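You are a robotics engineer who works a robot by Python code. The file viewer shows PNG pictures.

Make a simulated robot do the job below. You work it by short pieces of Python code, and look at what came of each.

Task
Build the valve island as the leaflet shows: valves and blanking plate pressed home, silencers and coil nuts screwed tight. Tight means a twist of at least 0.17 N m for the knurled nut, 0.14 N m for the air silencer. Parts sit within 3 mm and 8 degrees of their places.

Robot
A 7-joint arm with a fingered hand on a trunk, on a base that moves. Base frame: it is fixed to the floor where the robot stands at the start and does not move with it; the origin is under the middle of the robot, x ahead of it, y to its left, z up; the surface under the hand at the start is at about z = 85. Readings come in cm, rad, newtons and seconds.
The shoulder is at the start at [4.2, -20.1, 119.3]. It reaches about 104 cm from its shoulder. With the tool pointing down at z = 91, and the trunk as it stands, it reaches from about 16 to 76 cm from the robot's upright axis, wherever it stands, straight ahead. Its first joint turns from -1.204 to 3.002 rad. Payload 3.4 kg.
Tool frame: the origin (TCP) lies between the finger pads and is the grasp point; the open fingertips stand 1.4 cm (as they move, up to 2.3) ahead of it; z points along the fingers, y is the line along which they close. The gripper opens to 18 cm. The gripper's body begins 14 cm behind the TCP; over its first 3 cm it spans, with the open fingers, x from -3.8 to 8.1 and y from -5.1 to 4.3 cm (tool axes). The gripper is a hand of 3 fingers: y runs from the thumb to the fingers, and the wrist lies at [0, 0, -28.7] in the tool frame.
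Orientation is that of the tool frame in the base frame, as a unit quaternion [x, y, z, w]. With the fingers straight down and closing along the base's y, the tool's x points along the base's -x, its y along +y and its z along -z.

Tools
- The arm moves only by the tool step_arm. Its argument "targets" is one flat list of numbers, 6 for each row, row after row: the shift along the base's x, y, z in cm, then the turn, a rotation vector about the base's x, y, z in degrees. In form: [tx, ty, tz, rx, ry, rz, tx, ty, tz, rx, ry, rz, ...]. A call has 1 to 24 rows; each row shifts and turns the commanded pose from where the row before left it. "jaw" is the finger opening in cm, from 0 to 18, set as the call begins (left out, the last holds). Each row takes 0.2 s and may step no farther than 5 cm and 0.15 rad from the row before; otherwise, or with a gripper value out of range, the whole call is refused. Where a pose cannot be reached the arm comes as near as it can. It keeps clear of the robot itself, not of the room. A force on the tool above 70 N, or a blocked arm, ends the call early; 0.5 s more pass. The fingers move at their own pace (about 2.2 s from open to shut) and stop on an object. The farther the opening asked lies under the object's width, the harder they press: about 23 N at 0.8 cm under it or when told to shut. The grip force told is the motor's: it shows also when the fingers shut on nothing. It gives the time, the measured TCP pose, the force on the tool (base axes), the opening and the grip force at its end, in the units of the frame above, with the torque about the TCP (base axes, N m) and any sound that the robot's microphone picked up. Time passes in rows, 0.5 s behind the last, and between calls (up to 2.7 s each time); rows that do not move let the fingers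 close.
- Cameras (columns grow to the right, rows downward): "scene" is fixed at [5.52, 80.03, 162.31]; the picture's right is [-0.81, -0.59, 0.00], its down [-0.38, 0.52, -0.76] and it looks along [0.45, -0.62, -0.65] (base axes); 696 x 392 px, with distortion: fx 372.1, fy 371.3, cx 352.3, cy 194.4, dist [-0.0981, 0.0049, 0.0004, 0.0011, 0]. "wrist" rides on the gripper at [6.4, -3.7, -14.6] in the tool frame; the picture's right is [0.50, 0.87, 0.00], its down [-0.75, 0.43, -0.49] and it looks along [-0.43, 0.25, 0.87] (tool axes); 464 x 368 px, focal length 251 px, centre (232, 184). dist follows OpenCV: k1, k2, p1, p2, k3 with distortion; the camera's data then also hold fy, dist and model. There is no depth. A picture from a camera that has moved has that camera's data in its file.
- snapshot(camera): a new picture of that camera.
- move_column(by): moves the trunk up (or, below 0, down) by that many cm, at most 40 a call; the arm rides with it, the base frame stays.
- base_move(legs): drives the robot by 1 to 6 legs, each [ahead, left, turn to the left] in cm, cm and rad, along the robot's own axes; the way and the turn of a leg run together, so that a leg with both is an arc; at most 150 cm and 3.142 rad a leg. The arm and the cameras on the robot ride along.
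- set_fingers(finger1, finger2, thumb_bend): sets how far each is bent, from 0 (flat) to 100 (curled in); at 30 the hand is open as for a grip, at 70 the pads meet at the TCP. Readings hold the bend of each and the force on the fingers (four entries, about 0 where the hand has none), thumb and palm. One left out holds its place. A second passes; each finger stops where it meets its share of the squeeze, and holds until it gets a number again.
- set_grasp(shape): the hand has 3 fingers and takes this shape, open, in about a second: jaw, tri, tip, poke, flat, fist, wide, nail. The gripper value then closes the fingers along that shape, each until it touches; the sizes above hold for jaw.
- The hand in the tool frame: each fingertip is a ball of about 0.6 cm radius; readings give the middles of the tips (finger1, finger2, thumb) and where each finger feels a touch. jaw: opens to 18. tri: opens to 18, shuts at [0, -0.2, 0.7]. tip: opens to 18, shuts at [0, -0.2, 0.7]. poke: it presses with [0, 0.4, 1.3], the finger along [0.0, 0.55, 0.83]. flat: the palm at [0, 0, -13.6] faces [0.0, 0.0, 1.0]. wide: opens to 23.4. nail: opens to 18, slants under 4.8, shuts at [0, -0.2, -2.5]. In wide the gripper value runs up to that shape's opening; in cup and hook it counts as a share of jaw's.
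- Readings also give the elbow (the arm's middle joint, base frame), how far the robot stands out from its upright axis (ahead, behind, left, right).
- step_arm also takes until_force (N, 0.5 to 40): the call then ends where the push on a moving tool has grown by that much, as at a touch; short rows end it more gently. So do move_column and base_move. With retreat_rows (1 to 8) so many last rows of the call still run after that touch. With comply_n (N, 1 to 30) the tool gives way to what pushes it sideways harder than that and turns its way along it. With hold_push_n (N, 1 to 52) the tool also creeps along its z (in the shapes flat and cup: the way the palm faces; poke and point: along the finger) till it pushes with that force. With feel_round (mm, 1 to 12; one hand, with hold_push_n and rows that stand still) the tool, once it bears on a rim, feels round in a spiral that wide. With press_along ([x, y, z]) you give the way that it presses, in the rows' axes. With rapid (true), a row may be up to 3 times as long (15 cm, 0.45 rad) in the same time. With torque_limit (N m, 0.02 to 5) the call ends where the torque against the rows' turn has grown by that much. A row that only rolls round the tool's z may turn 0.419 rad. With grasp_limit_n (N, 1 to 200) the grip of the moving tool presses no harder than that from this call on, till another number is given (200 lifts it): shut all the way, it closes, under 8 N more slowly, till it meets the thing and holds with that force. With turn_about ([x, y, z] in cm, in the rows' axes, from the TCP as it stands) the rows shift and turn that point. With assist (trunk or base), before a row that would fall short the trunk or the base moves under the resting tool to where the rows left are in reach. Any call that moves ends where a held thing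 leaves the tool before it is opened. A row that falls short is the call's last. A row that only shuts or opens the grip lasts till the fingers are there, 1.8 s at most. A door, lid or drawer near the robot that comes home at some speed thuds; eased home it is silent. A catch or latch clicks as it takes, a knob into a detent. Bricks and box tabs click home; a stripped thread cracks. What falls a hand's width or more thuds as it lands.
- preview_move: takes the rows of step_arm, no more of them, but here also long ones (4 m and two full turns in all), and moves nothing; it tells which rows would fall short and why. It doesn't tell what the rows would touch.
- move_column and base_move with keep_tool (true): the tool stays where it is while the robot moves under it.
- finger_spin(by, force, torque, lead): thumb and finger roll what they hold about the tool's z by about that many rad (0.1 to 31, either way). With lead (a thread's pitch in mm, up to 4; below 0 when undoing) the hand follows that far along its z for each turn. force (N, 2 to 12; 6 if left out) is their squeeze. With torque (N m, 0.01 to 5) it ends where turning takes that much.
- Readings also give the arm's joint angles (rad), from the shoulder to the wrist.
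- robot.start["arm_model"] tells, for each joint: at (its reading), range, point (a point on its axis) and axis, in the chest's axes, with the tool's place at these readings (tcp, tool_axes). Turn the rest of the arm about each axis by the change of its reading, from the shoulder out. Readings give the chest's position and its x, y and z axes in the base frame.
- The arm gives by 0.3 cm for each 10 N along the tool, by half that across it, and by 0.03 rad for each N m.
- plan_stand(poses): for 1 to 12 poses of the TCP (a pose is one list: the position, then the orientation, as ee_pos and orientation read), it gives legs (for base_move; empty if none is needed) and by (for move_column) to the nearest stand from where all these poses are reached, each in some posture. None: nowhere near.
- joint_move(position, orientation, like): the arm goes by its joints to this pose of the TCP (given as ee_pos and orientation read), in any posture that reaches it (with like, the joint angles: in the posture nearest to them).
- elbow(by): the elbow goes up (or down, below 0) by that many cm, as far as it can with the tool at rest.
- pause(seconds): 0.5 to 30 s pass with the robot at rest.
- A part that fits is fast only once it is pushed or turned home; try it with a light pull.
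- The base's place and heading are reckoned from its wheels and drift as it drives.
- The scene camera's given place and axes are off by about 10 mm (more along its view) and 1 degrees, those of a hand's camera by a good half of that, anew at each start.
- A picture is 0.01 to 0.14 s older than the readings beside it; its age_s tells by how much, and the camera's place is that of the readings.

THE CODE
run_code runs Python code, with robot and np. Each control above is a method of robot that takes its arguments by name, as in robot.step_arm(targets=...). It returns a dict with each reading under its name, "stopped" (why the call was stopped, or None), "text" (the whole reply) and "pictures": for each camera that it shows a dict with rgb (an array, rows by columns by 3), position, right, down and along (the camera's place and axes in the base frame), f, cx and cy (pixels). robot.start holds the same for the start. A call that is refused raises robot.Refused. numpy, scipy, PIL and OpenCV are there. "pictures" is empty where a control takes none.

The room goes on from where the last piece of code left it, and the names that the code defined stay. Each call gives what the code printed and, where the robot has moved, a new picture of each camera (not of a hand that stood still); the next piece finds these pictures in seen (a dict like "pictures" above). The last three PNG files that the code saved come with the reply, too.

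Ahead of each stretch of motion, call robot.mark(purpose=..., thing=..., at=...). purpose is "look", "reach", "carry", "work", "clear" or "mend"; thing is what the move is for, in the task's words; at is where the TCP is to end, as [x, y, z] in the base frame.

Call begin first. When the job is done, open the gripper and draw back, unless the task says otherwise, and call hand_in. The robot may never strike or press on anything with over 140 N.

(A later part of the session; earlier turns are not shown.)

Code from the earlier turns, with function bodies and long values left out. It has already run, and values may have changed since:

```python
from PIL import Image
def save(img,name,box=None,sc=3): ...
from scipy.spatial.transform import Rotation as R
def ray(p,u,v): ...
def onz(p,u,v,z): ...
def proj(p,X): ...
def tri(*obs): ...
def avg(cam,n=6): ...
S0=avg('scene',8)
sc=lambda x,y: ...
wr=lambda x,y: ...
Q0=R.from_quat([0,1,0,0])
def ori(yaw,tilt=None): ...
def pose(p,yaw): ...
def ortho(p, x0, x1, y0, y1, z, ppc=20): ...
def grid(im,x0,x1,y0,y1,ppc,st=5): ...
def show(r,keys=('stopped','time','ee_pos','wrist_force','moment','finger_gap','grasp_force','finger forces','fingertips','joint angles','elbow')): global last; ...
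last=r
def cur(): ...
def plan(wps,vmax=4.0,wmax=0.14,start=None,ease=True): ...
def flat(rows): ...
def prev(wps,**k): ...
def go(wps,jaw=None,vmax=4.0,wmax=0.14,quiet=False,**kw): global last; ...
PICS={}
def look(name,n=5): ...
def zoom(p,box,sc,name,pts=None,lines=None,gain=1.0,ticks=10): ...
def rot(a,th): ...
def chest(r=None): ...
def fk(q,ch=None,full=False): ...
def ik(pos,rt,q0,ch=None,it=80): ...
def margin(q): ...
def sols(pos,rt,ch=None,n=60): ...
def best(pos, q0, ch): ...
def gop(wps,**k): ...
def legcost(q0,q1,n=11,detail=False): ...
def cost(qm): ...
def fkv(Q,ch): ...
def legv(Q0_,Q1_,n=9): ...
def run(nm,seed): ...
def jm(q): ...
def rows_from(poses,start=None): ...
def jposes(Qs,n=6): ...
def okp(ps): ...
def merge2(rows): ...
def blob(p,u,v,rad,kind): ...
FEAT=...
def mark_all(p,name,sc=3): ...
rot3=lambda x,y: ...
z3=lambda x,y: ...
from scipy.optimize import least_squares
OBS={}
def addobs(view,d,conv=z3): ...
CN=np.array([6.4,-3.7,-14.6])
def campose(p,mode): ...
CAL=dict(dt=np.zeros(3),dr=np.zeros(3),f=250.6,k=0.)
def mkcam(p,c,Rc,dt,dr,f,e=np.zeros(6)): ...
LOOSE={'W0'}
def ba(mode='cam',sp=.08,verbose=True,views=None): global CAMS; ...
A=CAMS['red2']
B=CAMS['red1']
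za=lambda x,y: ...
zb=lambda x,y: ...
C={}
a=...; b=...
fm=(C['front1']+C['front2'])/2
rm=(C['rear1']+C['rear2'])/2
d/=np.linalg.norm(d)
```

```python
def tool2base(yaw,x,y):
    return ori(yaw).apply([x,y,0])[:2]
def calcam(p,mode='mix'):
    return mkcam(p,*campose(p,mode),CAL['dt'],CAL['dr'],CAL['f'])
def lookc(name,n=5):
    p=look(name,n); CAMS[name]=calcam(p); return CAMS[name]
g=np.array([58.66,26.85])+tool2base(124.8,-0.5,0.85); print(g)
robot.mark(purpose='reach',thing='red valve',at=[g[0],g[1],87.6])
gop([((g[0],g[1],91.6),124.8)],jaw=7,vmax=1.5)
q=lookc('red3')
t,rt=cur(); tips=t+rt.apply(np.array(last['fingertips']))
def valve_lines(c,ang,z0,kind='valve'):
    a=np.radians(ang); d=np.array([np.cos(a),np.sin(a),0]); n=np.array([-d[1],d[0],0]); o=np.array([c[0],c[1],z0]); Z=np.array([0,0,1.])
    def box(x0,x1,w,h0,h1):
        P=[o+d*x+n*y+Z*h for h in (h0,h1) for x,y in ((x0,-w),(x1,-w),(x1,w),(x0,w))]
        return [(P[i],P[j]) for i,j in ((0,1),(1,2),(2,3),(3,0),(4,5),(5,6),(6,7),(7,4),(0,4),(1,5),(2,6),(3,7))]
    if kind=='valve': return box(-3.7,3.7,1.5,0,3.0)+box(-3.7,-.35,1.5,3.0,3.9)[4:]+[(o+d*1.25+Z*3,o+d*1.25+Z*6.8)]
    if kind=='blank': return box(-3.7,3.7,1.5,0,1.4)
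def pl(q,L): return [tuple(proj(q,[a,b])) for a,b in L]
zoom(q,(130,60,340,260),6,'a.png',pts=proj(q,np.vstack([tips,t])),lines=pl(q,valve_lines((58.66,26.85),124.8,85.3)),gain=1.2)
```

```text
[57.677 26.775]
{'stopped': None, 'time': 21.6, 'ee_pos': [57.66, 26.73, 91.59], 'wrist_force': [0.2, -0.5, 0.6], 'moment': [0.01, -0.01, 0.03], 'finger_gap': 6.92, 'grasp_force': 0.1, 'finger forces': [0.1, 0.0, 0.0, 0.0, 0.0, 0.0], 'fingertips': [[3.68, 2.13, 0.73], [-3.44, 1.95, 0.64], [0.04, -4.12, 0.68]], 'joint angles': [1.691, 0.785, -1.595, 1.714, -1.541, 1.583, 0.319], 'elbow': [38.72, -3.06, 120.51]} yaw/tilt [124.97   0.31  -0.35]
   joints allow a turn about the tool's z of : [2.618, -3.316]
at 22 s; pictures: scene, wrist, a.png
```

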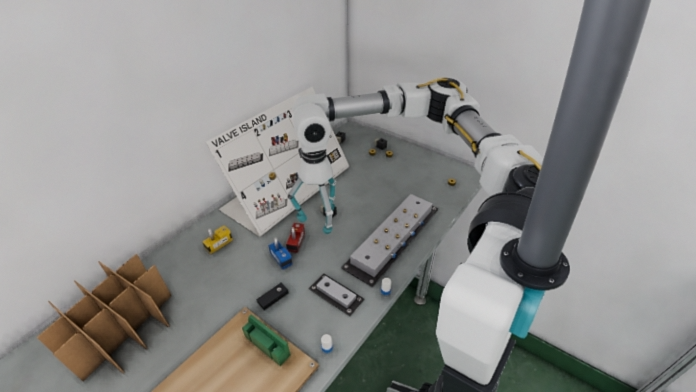

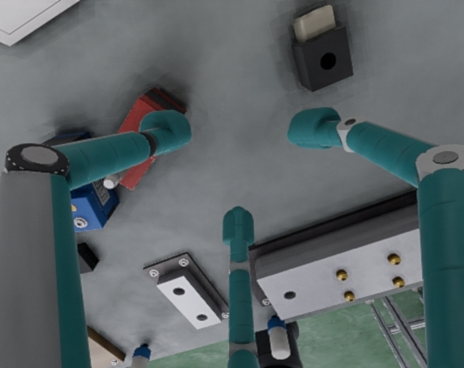

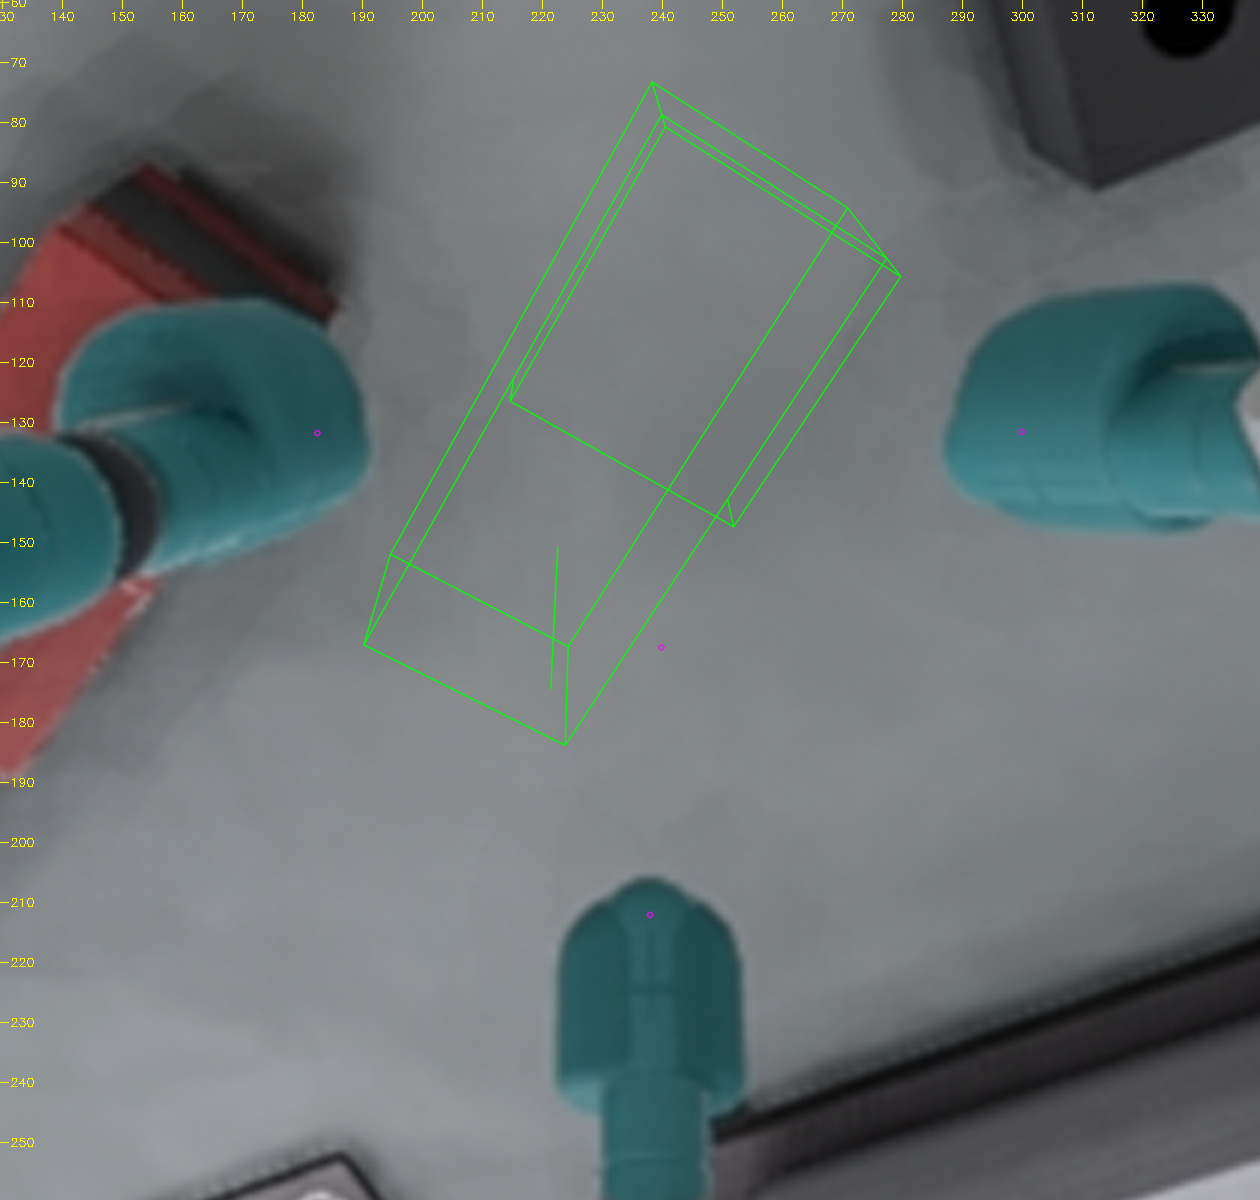

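```python
S1=avg('scene',6)
a=zoom(S0,(255,200,345,280),8,None);b=zoom(S1,(255,200,345,280),8,None)
Image.fromarray(np.hstack([a,b])).save('a.png')
q=lookc('red3b')
print(np.abs(q['rgb'].astype(float)-PICS['red3']['rgb']).max())
zoom(q,(40,75,200,245),7,'b.png',gain=1.3,pts=proj(q,[FEAT['b_btn'][0],FEAT['b_led'][0]]))
```

```text
8.0
at 22 s; pictures: a.png, b.png
```

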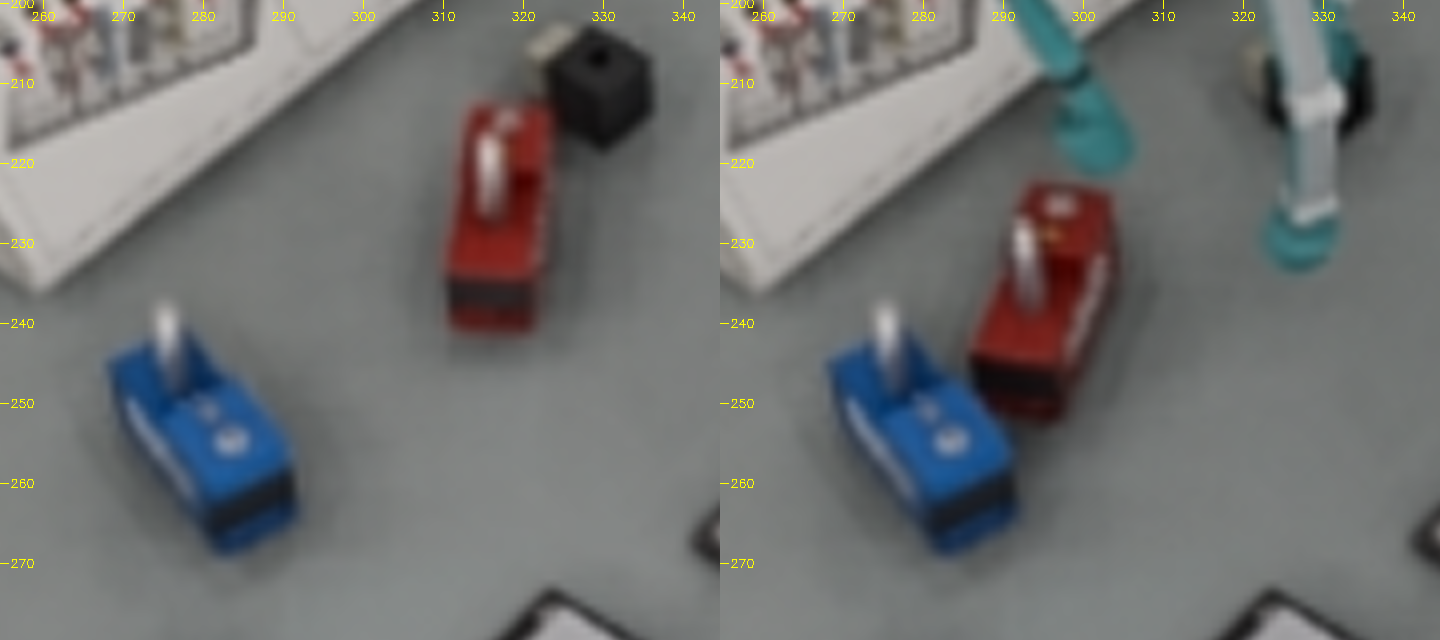

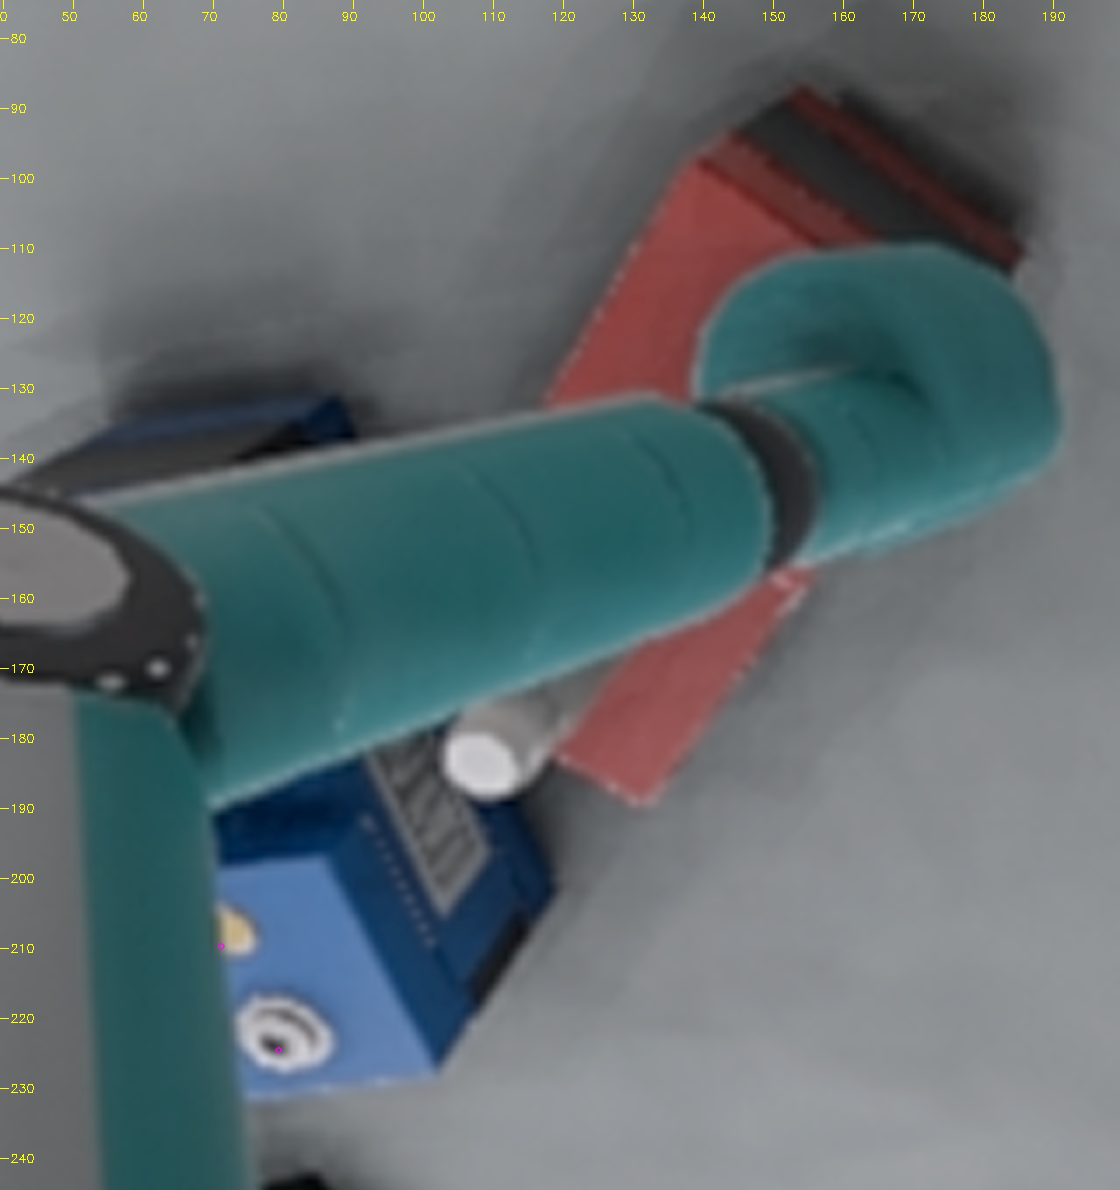

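```python
zq=lambda x,y:(40+x/7-.43,75+y/7-.43)
def fitpose(q,obs,c0,a0,z0):
    # obs: list of (model xyz, pixel); model x toward the stem end
    def res(x):
        a=np.radians(x[2]); Rz=rot(np.array([0,0,1.]),a)
        X=np.array([o[0] for o in obs],float)@Rz.T+[x[0],x[1],z0]
        return (proj(q,X)-np.array([o[1] for o in obs])).ravel()
    o=least_squares(res,[c0[0],c0[1],a0]); print('fit',o.x,'res px',o.fun.round(1)); return o.x
x=fitpose(q,[((1.25,0,6.8),zq(481,763)),((3.7,1.5,3.0),zq(648,808)),((-3.7,-1.5,3.9),zq(690,160)),((-3.7,-1.5,0),zq(798,86)),((-3.7,1.5,0),zq(1028,250))],(60,33),115,85.3)
RED=x
Lb=valve_lines((59.95,40.5),-16,85.3)
zoom(q,(40,75,200,245),7,'b.png',gain=1.3,lines=pl(q,valve_lines(x[:2],x[2],85.3)+Lb))
```

```text
fit [ 60.872  33.55  116.981] res px [-0.2  1.2 -0.5  1.4  0.1 -1.3  0.3 -0.8  0.3  0.1]
at 22 s; pictures: b.png
```

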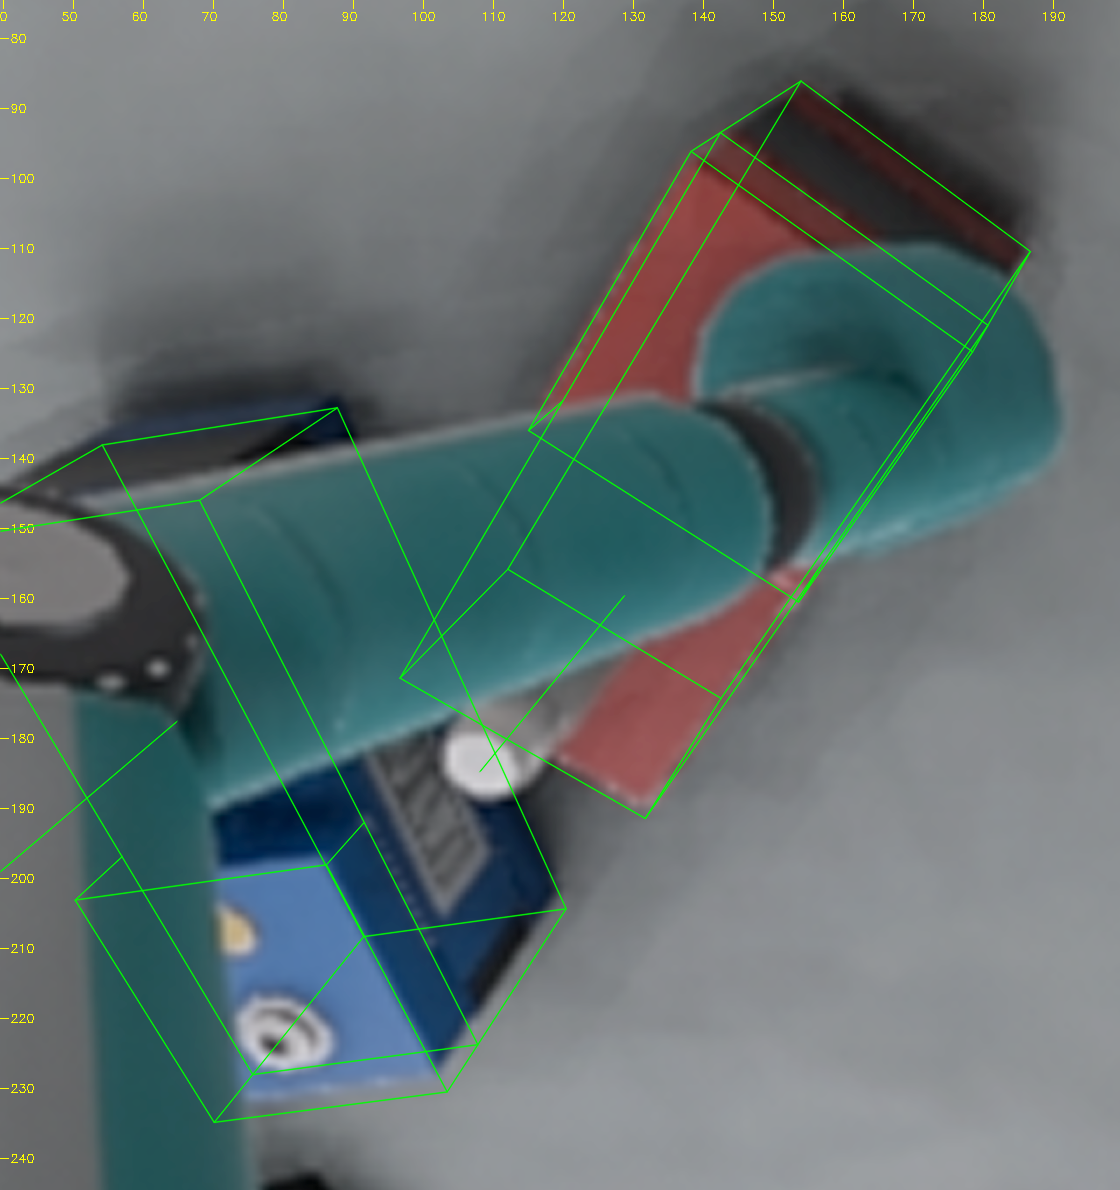

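```python
g=RED[:2]+tool2base(RED[2],-0.3,0.85); print(g)
robot.mark(purpose='reach',thing='red valve',at=[g[0],g[1],87.6])
gop([((59.0,30.6,92.2),120),((g[0],g[1],91.3),RED[2])],vmax=2.5)
q=lookc('red4')
t,rt=cur(); tips=t+rt.apply(np.array(last['fingertips']))
zoom(q,(130,60,340,260),6,'a.png',pts=proj(q,np.vstack([tips,t])),lines=pl(q,valve_lines(RED[:2],RED[2],85.3)),gain=1.2)
```

```text
[59.978 33.431]
{'stopped': None, 'time': 23.6, 'ee_pos': [59.8, 33.41, 91.44], 'wrist_force': [-0.2, -0.1, 0.1], 'moment': [0.0, 0.01, 0.02], 'finger_gap': 6.93, 'grasp_force': 0.0, 'finger forces': [0.1, 0.0, 0.0, 0.1, 0.0, 0.0], 'fingertips': [[3.68, 2.13, 0.73], [-3.44, 1.95, 0.64], [0.04, -4.12, 0.68]], 'joint angles': [1.679, 0.621, -1.585, 1.609, -1.552, 1.571, 0.517], 'elbow': [42.79, 2.49, 120.25]} yaw/tilt [117.17  -0.41   0.02]
   joints allow a turn about the tool's z of : [2.443, -3.491]
at 24 s; pictures: scene, wrist, a.png
```

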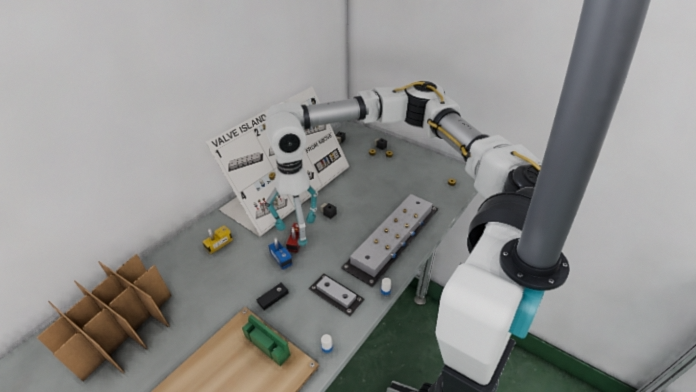

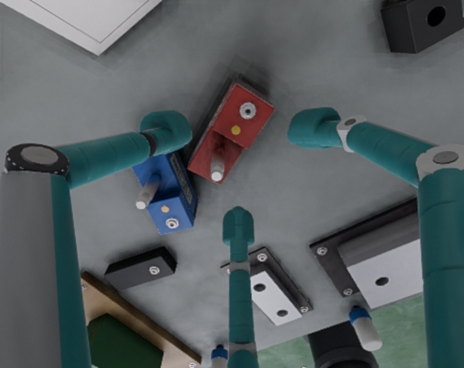

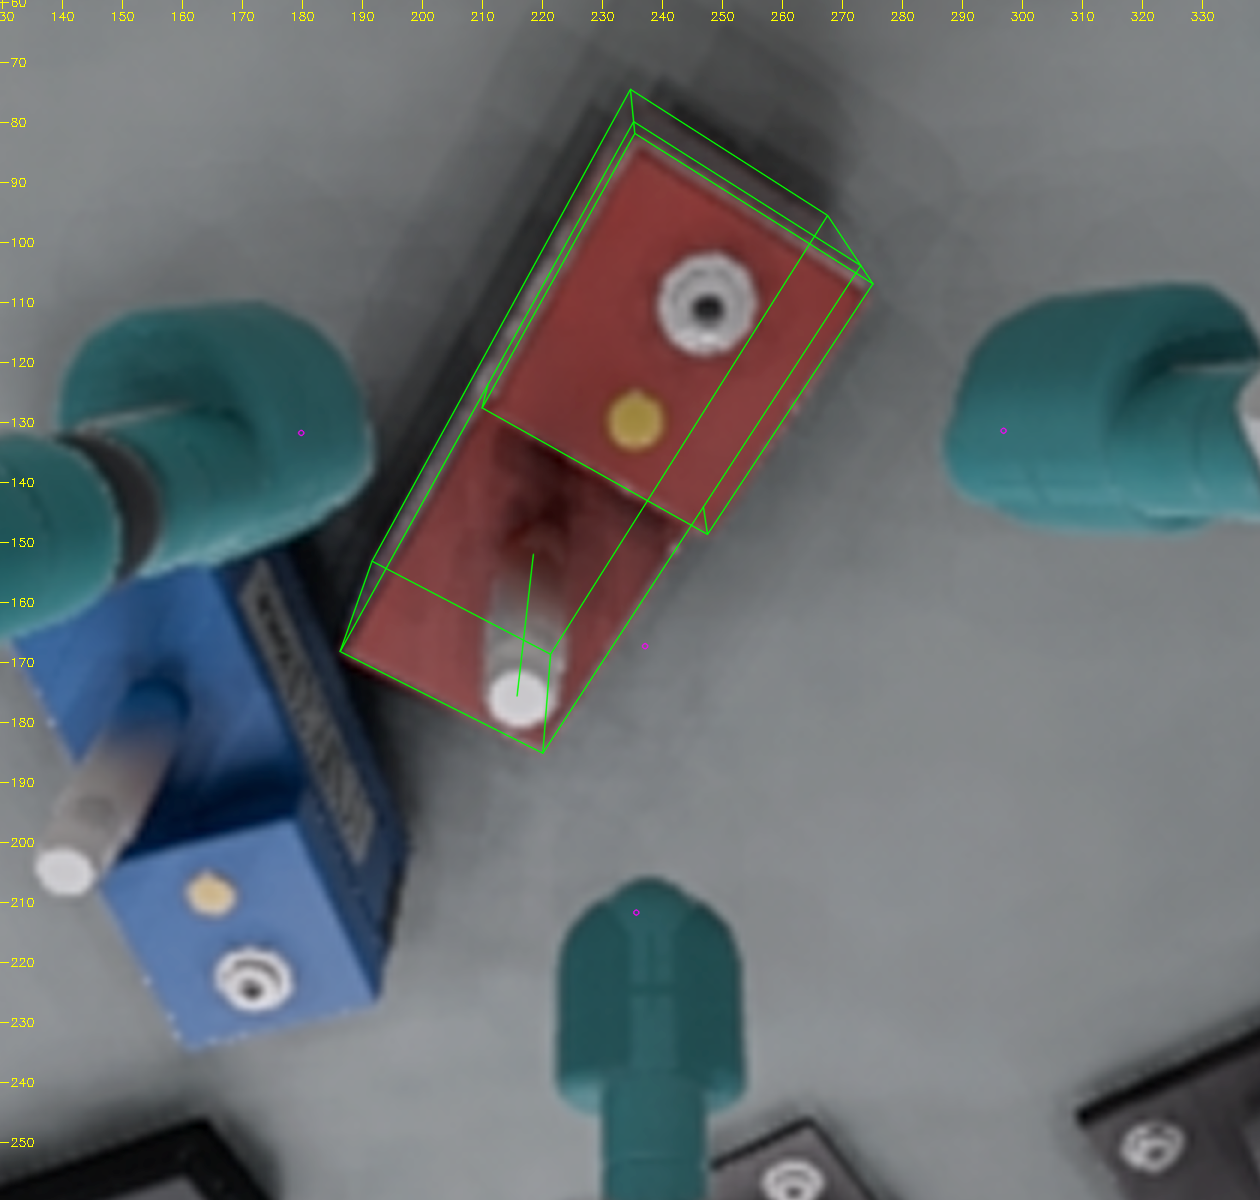

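```python
EST=[np.array([59.9,33.42,91.37]),ori(117.0)]
def cur(): return EST[0].copy(),EST[1]
def meas(r=None):
    r=r or last; return np.array(r['ee_pos'],float),R.from_quat(r['orientation'])
def sync(w=1.):
    p,r_=meas(); EST[0]=EST[0]+(p-EST[0])*w; EST[1]=R.from_rotvec((r_*EST[1].inv()).as_rotvec()*w)*EST[1]
def step(rows,quiet=False,**kw):
    global last
    rows=np.atleast_2d(np.array(rows,float))
    r=robot.step_arm(targets=flat(rows),**kw); last=r
    for x in rows: EST[0]=EST[0]+x[:3]; EST[1]=R.from_rotvec(np.radians(x[3:]))*EST[1]
    dev=meas()[0]-EST[0]
    if r['stopped'] or np.linalg.norm(dev)>.6 or 'hold_push_n' in kw or 'comply_n' in kw: sync(1.)
    else: sync(.2)
    if not quiet: show(r); print('   est',EST[0],'dev',dev)
    return r
def go(wps,jaw=None,vmax=4.0,wmax=0.14,quiet=False,**kw):
    rows=plan(wps,vmax,wmax)
    for i in range(0,len(rows),24):
        a=dict(kw)
        if jaw is not None and i==0: a['jaw']=jaw
        r=step(rows[i:i+24],quiet=quiet or i+24<len(rows),**a)
        if r['stopped'] or 'out of reach' in r['text']:
            print(r['text']); break
    return r
Z6=[0,0,0,0,0,0]
r=go([((g[0],g[1],87.8),117.)],vmax=1,until_force=6)
if not r['stopped']:
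    r=step([Z6],jaw=0)
    print(r['text'])
    q=lookc('red5'); t,rt=cur(); tips=t+rt.apply(np.array(last['fingertips']))
    zoom(q,(130,70,340,270),6,'a.png',pts=proj(q,np.vstack([tips,t])),lines=pl(q,valve_lines(RED[:2],RED[2],85.3)),gain=1.2)
```

```text
{'stopped': None, 'time': 25.7, 'ee_pos': [59.91, 33.71, 87.75], 'wrist_force': [0.0, 0.4, 0.3], 'moment': [0.01, -0.02, 0.01], 'finger_gap': 6.93, 'grasp_force': 0.1, 'finger forces': [0.1, 0.1, 0.1, 0.0, 0.0, 0.1], 'fingertips': [[3.68, 2.13, 0.73], [-3.44, 1.95, 0.64], [0.04, -4.12, 0.68]], 'joint angles': [1.644, 0.614, -1.63, 1.602, -1.583, 1.508, 0.517], 'elbow': [43.05, 2.55, 119.01]} yaw/tilt [117.17  -0.41   0.02]
   joints allow a turn about the tool's z of : [2.443, -3.491]
   est [59.965 33.487 87.79 ] dev [-0.068  0.279 -0.05 ]
{'stopped': None, 'time': 27.7, 'ee_pos': [59.9, 33.68, 87.75], 'wrist_force': [-0.3, 0.1, 0.4], 'moment': [0.0, -0.02, -0.04], 'finger_gap': 3.73, 'grasp_force': 0.1, 'finger forces': [1.5, 0.0, 0.0, 0.0, 1.0, 0.0], 'fingertips': [[1.44, 1.0, 0.84], [-2.24, 1.35, 0.81], [0.01, -3.09, 0.71]], 'joint angles': [1.644, 0.614, -1.63, 1.602, -1.583, 1.508, 0.517], 'elbow': [43.05, 2.55, 119.01]} yaw/tilt [117.17  -0.41   0.02]
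   mean force : [-0.1, -0.13, -0.04]
   touch : [[1.52, 0.52, 0.79], None, [-0.03, -2.56, 0.75]]
   joints allow a turn about the tool's z of : [2.443, -3.491]
   est [59.952 33.526 87.782] dev [-0.065  0.193 -0.04 ]
time: 27.7
ee_pos: [59.9, 33.68, 87.75]
orientation: [0.853, -0.521, 0.003, -0.002]
wrist_force: [-0.3, 0.1, 0.4]
mean force: [-0.1, -0.13, -0.04]
moment: [0.0, -0.02, -0.04]
finger_gap: 3.73
grasp_force: 0.1
shape: jaw
bend: [64.0, 61.0, 60.0]
finger forces: [1.5, 0.0, 0.0, 0.0, 1.0, 0.0]
fingertips: [[1.44, 1.0, 0.84], [-2.24, 1.35, 0.81], [0.01, -3.09, 0.71]]
touch: [[1.52, 0.52, 0.79], -, [-0.03, -2.56, 0.75]]
joint angles: [1.644, 0.614, -1.63, 1.602, -1.583, 1.508, 0.517]
elbow: [43.05, 2.55, 119.01]
joints allow a turn about the tool's z of: [2.443, -3.491]
trunk travel left (down, up): [-30.0, 24.2]
robot x, y, heading: [5.33, 42.06, 0.002]
stands out: [65.0, 27.7, 27.1, 47.4]
chest position: [7.66, 41.51, 119.15]
chest axes: [[0.997, 0.0026, -0.0773], [-0.0023, 1.0, 0.0037], [0.0773, -0.0035, 0.997]]
at 28 s; pictures: scene, wrist, a.png
```

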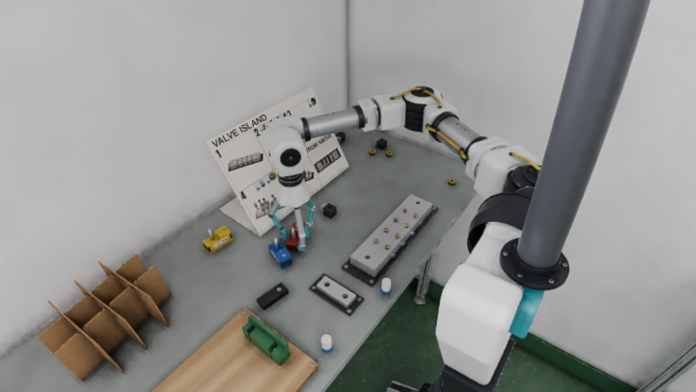

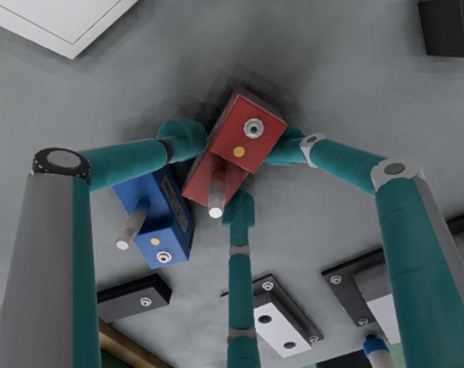

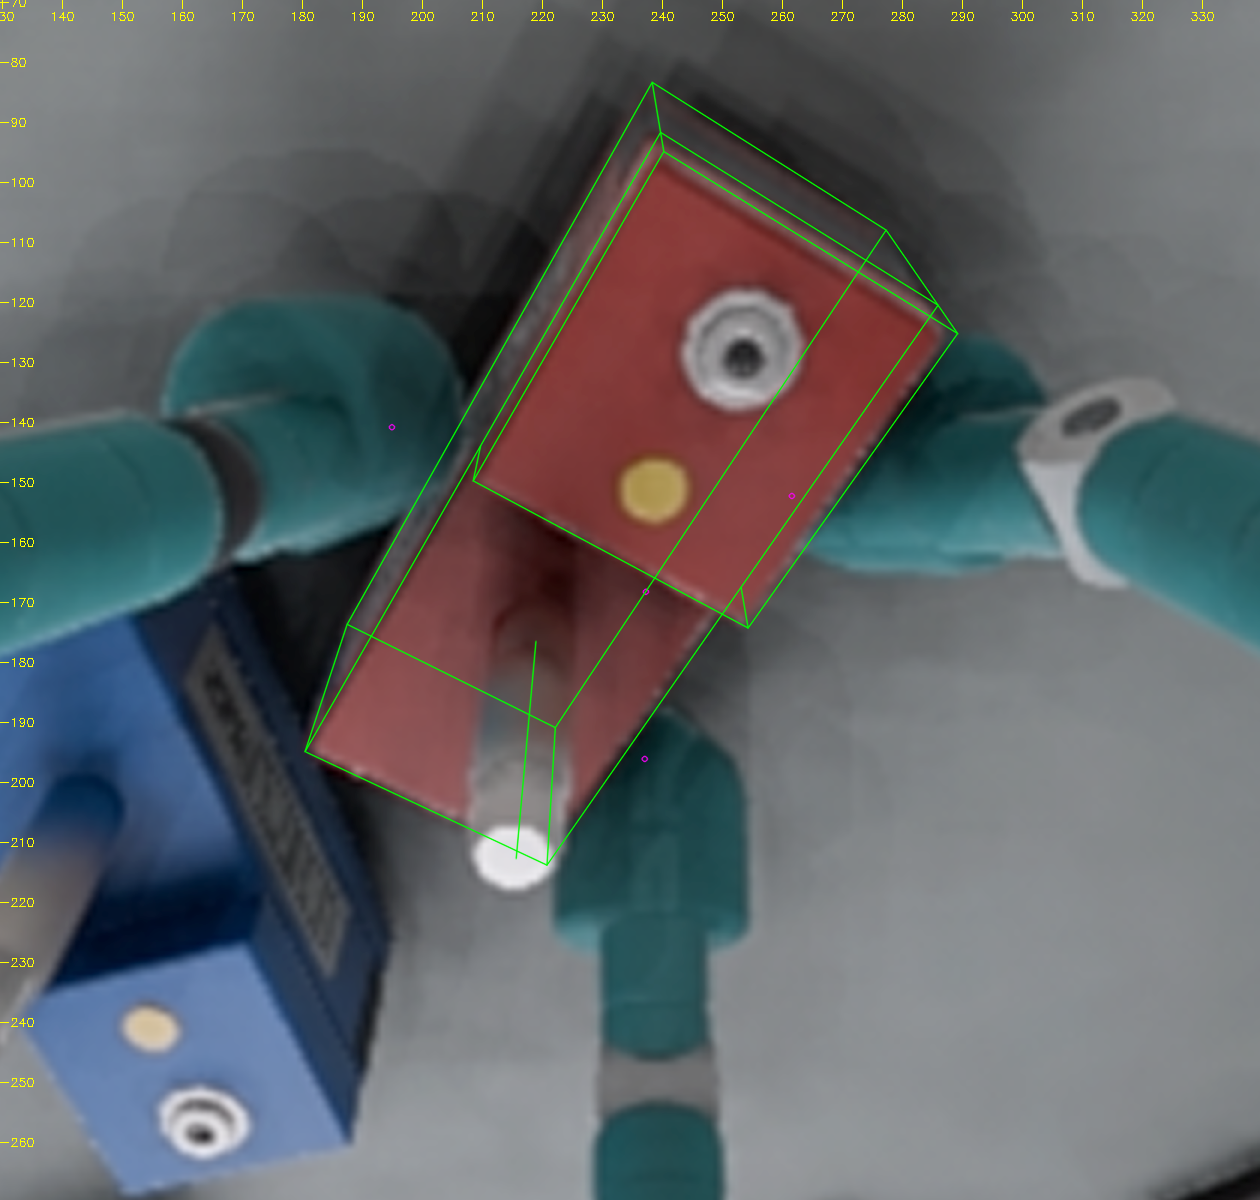

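```python
r=robot.pause(seconds=0.5); show(r); print(r['bend'],r.get('touch'))
```

```text
{'stopped': None, 'time': 28.2, 'ee_pos': [59.86, 33.53, 87.68], 'wrist_force': [1.0, 1.0, 0.0], 'moment': [-0.01, 0.02, 0.01], 'finger_gap': 3.27, 'grasp_force': 22.8, 'finger forces': [15.3, 14.2, 0.1, 0.0, 20.7, 0.0], 'fingertips': [[0.12, 0.93, 0.37], [-0.68, 0.8, 0.35], [-0.03, -2.89, 0.62]], 'joint angles': [1.644, 0.614, -1.63, 1.602, -1.583, 1.508, 0.517], 'elbow': [42.5, 2.81, 118.69]} yaw/tilt [117.17  -0.41   0.02]
   mean force : [-0.66, -0.46, 0.08]
   touch : [[-0.02, 0.62, 0.44], [-0.65, 0.56, 0.47], [0.01, -2.53, 0.59]]
[71.0, 69.0, 60.0] [[-0.02, 0.62, 0.44], [-0.65, 0.56, 0.47], [0.01, -2.53, 0.59]]
at 28 s; pictures: scene, wrist
```

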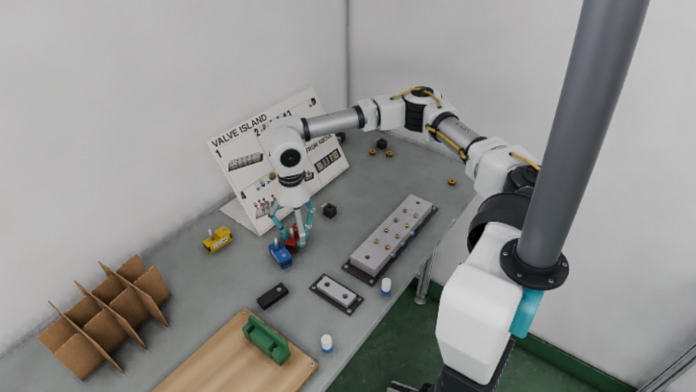

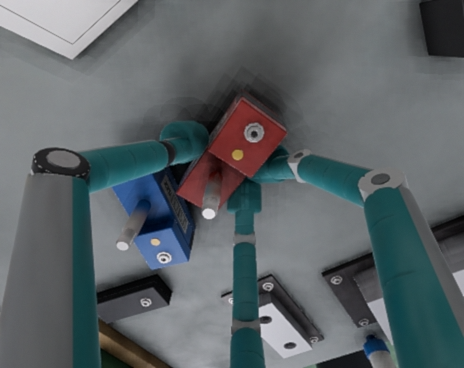

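```python
sync(.3)
q=lookc('red6'); t,rt=cur(); tips=t+rt.apply(np.array(last['fingertips']))
zoom(q,(160,80,310,230),8,'a.png',gain=1.3)
```

```text
at 28 s; pictures: a.png
```

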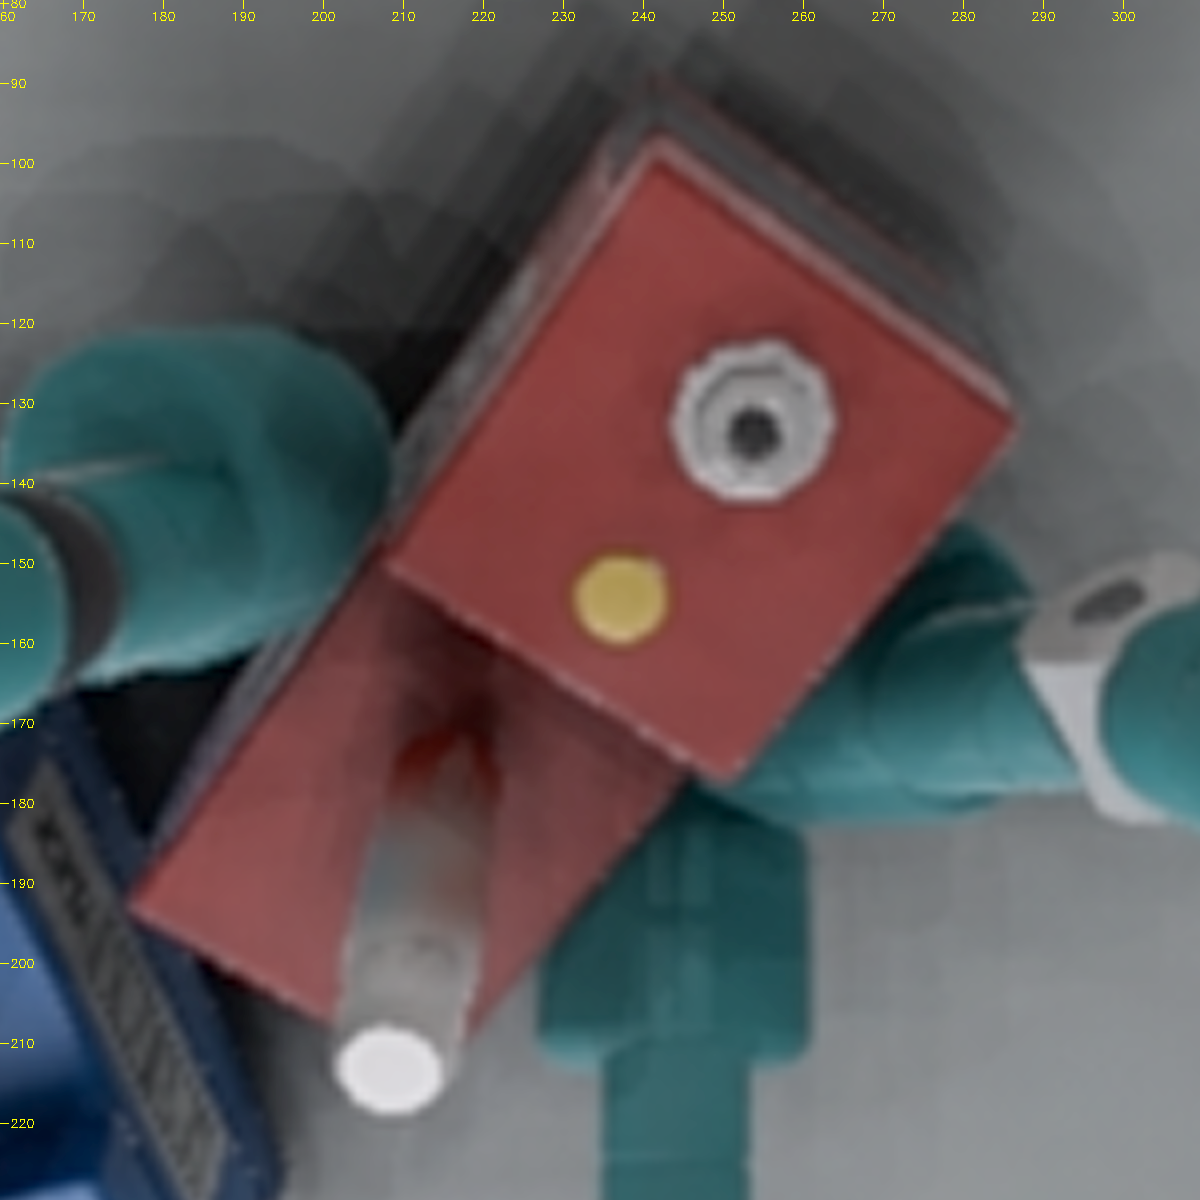

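```python
VM={'btn':(-2.63,0,3.95),'led':(-1.14,0,3.95),'stem':(1.25,0,6.8),'f+':(3.7,1.5,3.0),'f-':(3.7,-1.5,3.0),'b+':(-.35,1.42,3.9),'b-':(-.35,-1.42,3.9),'r+':(-3.6,1.42,3.9),'r-':(-3.6,-1.42,3.9)}
def pnp(q,obs,c0,a0,model=VM,tilt_sd=10.,z_sd=5.,verbose=True):
    ks=list(obs); M=np.array([model[k] for k in ks],float); uv=np.array([obs[k] for k in ks])
    def Rm(x): return R.from_rotvec(np.radians([x[4],x[5],0]))*R.from_euler('z',x[3],degrees=True)
    def res(x): return np.r_[(proj(q,Rm(x).apply(M)+x[:3])-uv).ravel()/.4,x[4]/tilt_sd,x[5]/tilt_sd,(x[2]-c0[2])/z_sd]
    o=least_squares(res,np.r_[c0,a0,0,0])
    if verbose: print('pnp',o.x,'res',(o.fun[:-3]*.4).round(1))
    return o.x
def zc(x0,y0,sc): return lambda x,y:(x0+(x+.5)/sc-.5,y0+(y+.5)/sc-.5)
z=zc(160,80,8)
o6={k:z(*v) for k,v in {'btn':(752,421),'led':(621,599),'stem':(390,1069),'f-':(128,911),'b+':(731,783),'b-':(383,569),'r+':(1017,428),'r-':(657,157)}.items()}
x6=pnp(q,o6,(60.8,33.5,85.3),117)
z=zc(130,70,6)
o5={k:z(*v) for k,v in {'btn':(742,349),'led':(654,490),'stem':(513,857),'f-':(305,750),'b+':(738,622),'b-':(472,478),'r+':(945,335),'r-':(658,162)}.items()}
x5=pnp(CAMS['red5'],o5,(60.8,33.5,85.3),117)
z=zc(130,60,6)
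o4={k:z(*v) for k,v in {'btn':(708,303),'led':(636,421),'stem':(518,698),'f-':(342,655),'f+':(541,750),'b+':(702,533),'b-':(489,414),'r+':(868,293),'r-':(640,150)}.items()}
x4=pnp(CAMS['red4'],o4,(60.8,33.5,85.3),117)
```

```text
pnp [ 60.723  33.673  85.468 113.371  -1.365   2.42 ] res [ 0.1 -0.1  0.2 -0.4 -0.3  0.3  0.2  0.2 -1.1  0.1  0.4  0.1  0.1 -1.   0.5  0.7]
pnp [ 60.933  33.51   85.364 117.328  -0.471  -0.021] res [ 0.1  0.   0.1 -0.4 -0.4  0.3 -0.3 -0.1  0.2 -0.1  0.7  0.7 -0.6 -0.3  0.3 -0. ]
pnp [ 60.855  33.527  85.316 116.617  -0.204  -0.311] res [-0.2  0.1 -0.1 -0.4  0.1  0.3 -0.2 -0.6  0.3  0.6  0.2  0.2  0.3 -0.1 -0.5 -0.   0.2 -0. ]
at 28 s; pictures: none, as the robot has not moved
```

```python
def Rx6(x): return R.from_rotvec(np.radians([x[4],x[5],0]))*R.from_euler('z',x[3],degrees=True)
def toolfor(x,tp,pos,ang,tilt=True):
    # part pose x seen with the tool at tp -> tool pose that puts the part at pos, heading ang
    D=R.from_euler('z',ang,degrees=True)*(Rx6(x) if tilt else R.from_euler('z',x[3],degrees=True)).inv()
    return np.array(pos)+D.apply(tp[0]-x[:3]),D*tp[1]
tp=PICS['red6']['tcp']
P,Rr=toolfor(x6,tp,(40.1,22.9,91.3),180); print(P,(Rr*Q0.inv()).as_euler('zyx',degrees=True))
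robot.mark(purpose='carry',thing='red valve',at=list(map(float,P)))
c=cur()[0]
r=gop([(c+[0.1,-0.3,3.0],None),((56.5,30.5,95.5),128),((44,23.5,96),172),(P,Rr)],vmax=3.5)
q=lookc('red7'); zoom(q,(0,0,464,368),3,'a.png',ticks=20,pts=proj(q,[FEAT[k][0] for k in FEAT if k[:2] in('sp','ho','m_','sm')]))
zoom(q,(160,80,310,230),8,'b.png',gain=1.3)
```

```text
[39.929 22.    93.544] [-176.286    0.21     2.976]
{'stopped': None, 'time': 31.0, 'ee_pos': [39.81, 21.84, 93.53], 'wrist_force': [0.7, -0.6, -0.7], 'moment': [-0.04, 0.03, 0.01], 'finger_gap': 3.32, 'grasp_force': 23.1, 'finger forces': [20.0, 17.0, 0.0, 0.0, 30.6, 0.0], 'fingertips': [[0.13, 0.6, 0.4], [-0.83, 0.53, 0.44], [0.02, -3.14, 0.58]], 'joint angles': [1.656, 1.173, -1.501, 2.285, -1.489, 1.59, -0.52], 'elbow': [27.24, -12.49, 119.94]} yaw/tilt [-176.22    0.21    2.86]
   touch : [[0.1, 0.26, 0.54], [-0.73, 0.13, 0.53], [-0.07, -2.86, 0.57]]
   joints allow a turn about the tool's z of : [3.491, -2.443]
   est [39.905 21.968 93.541] dev [-0.119 -0.16  -0.014]
at 31 s; pictures: scene, wrist, a.png, b.png
```

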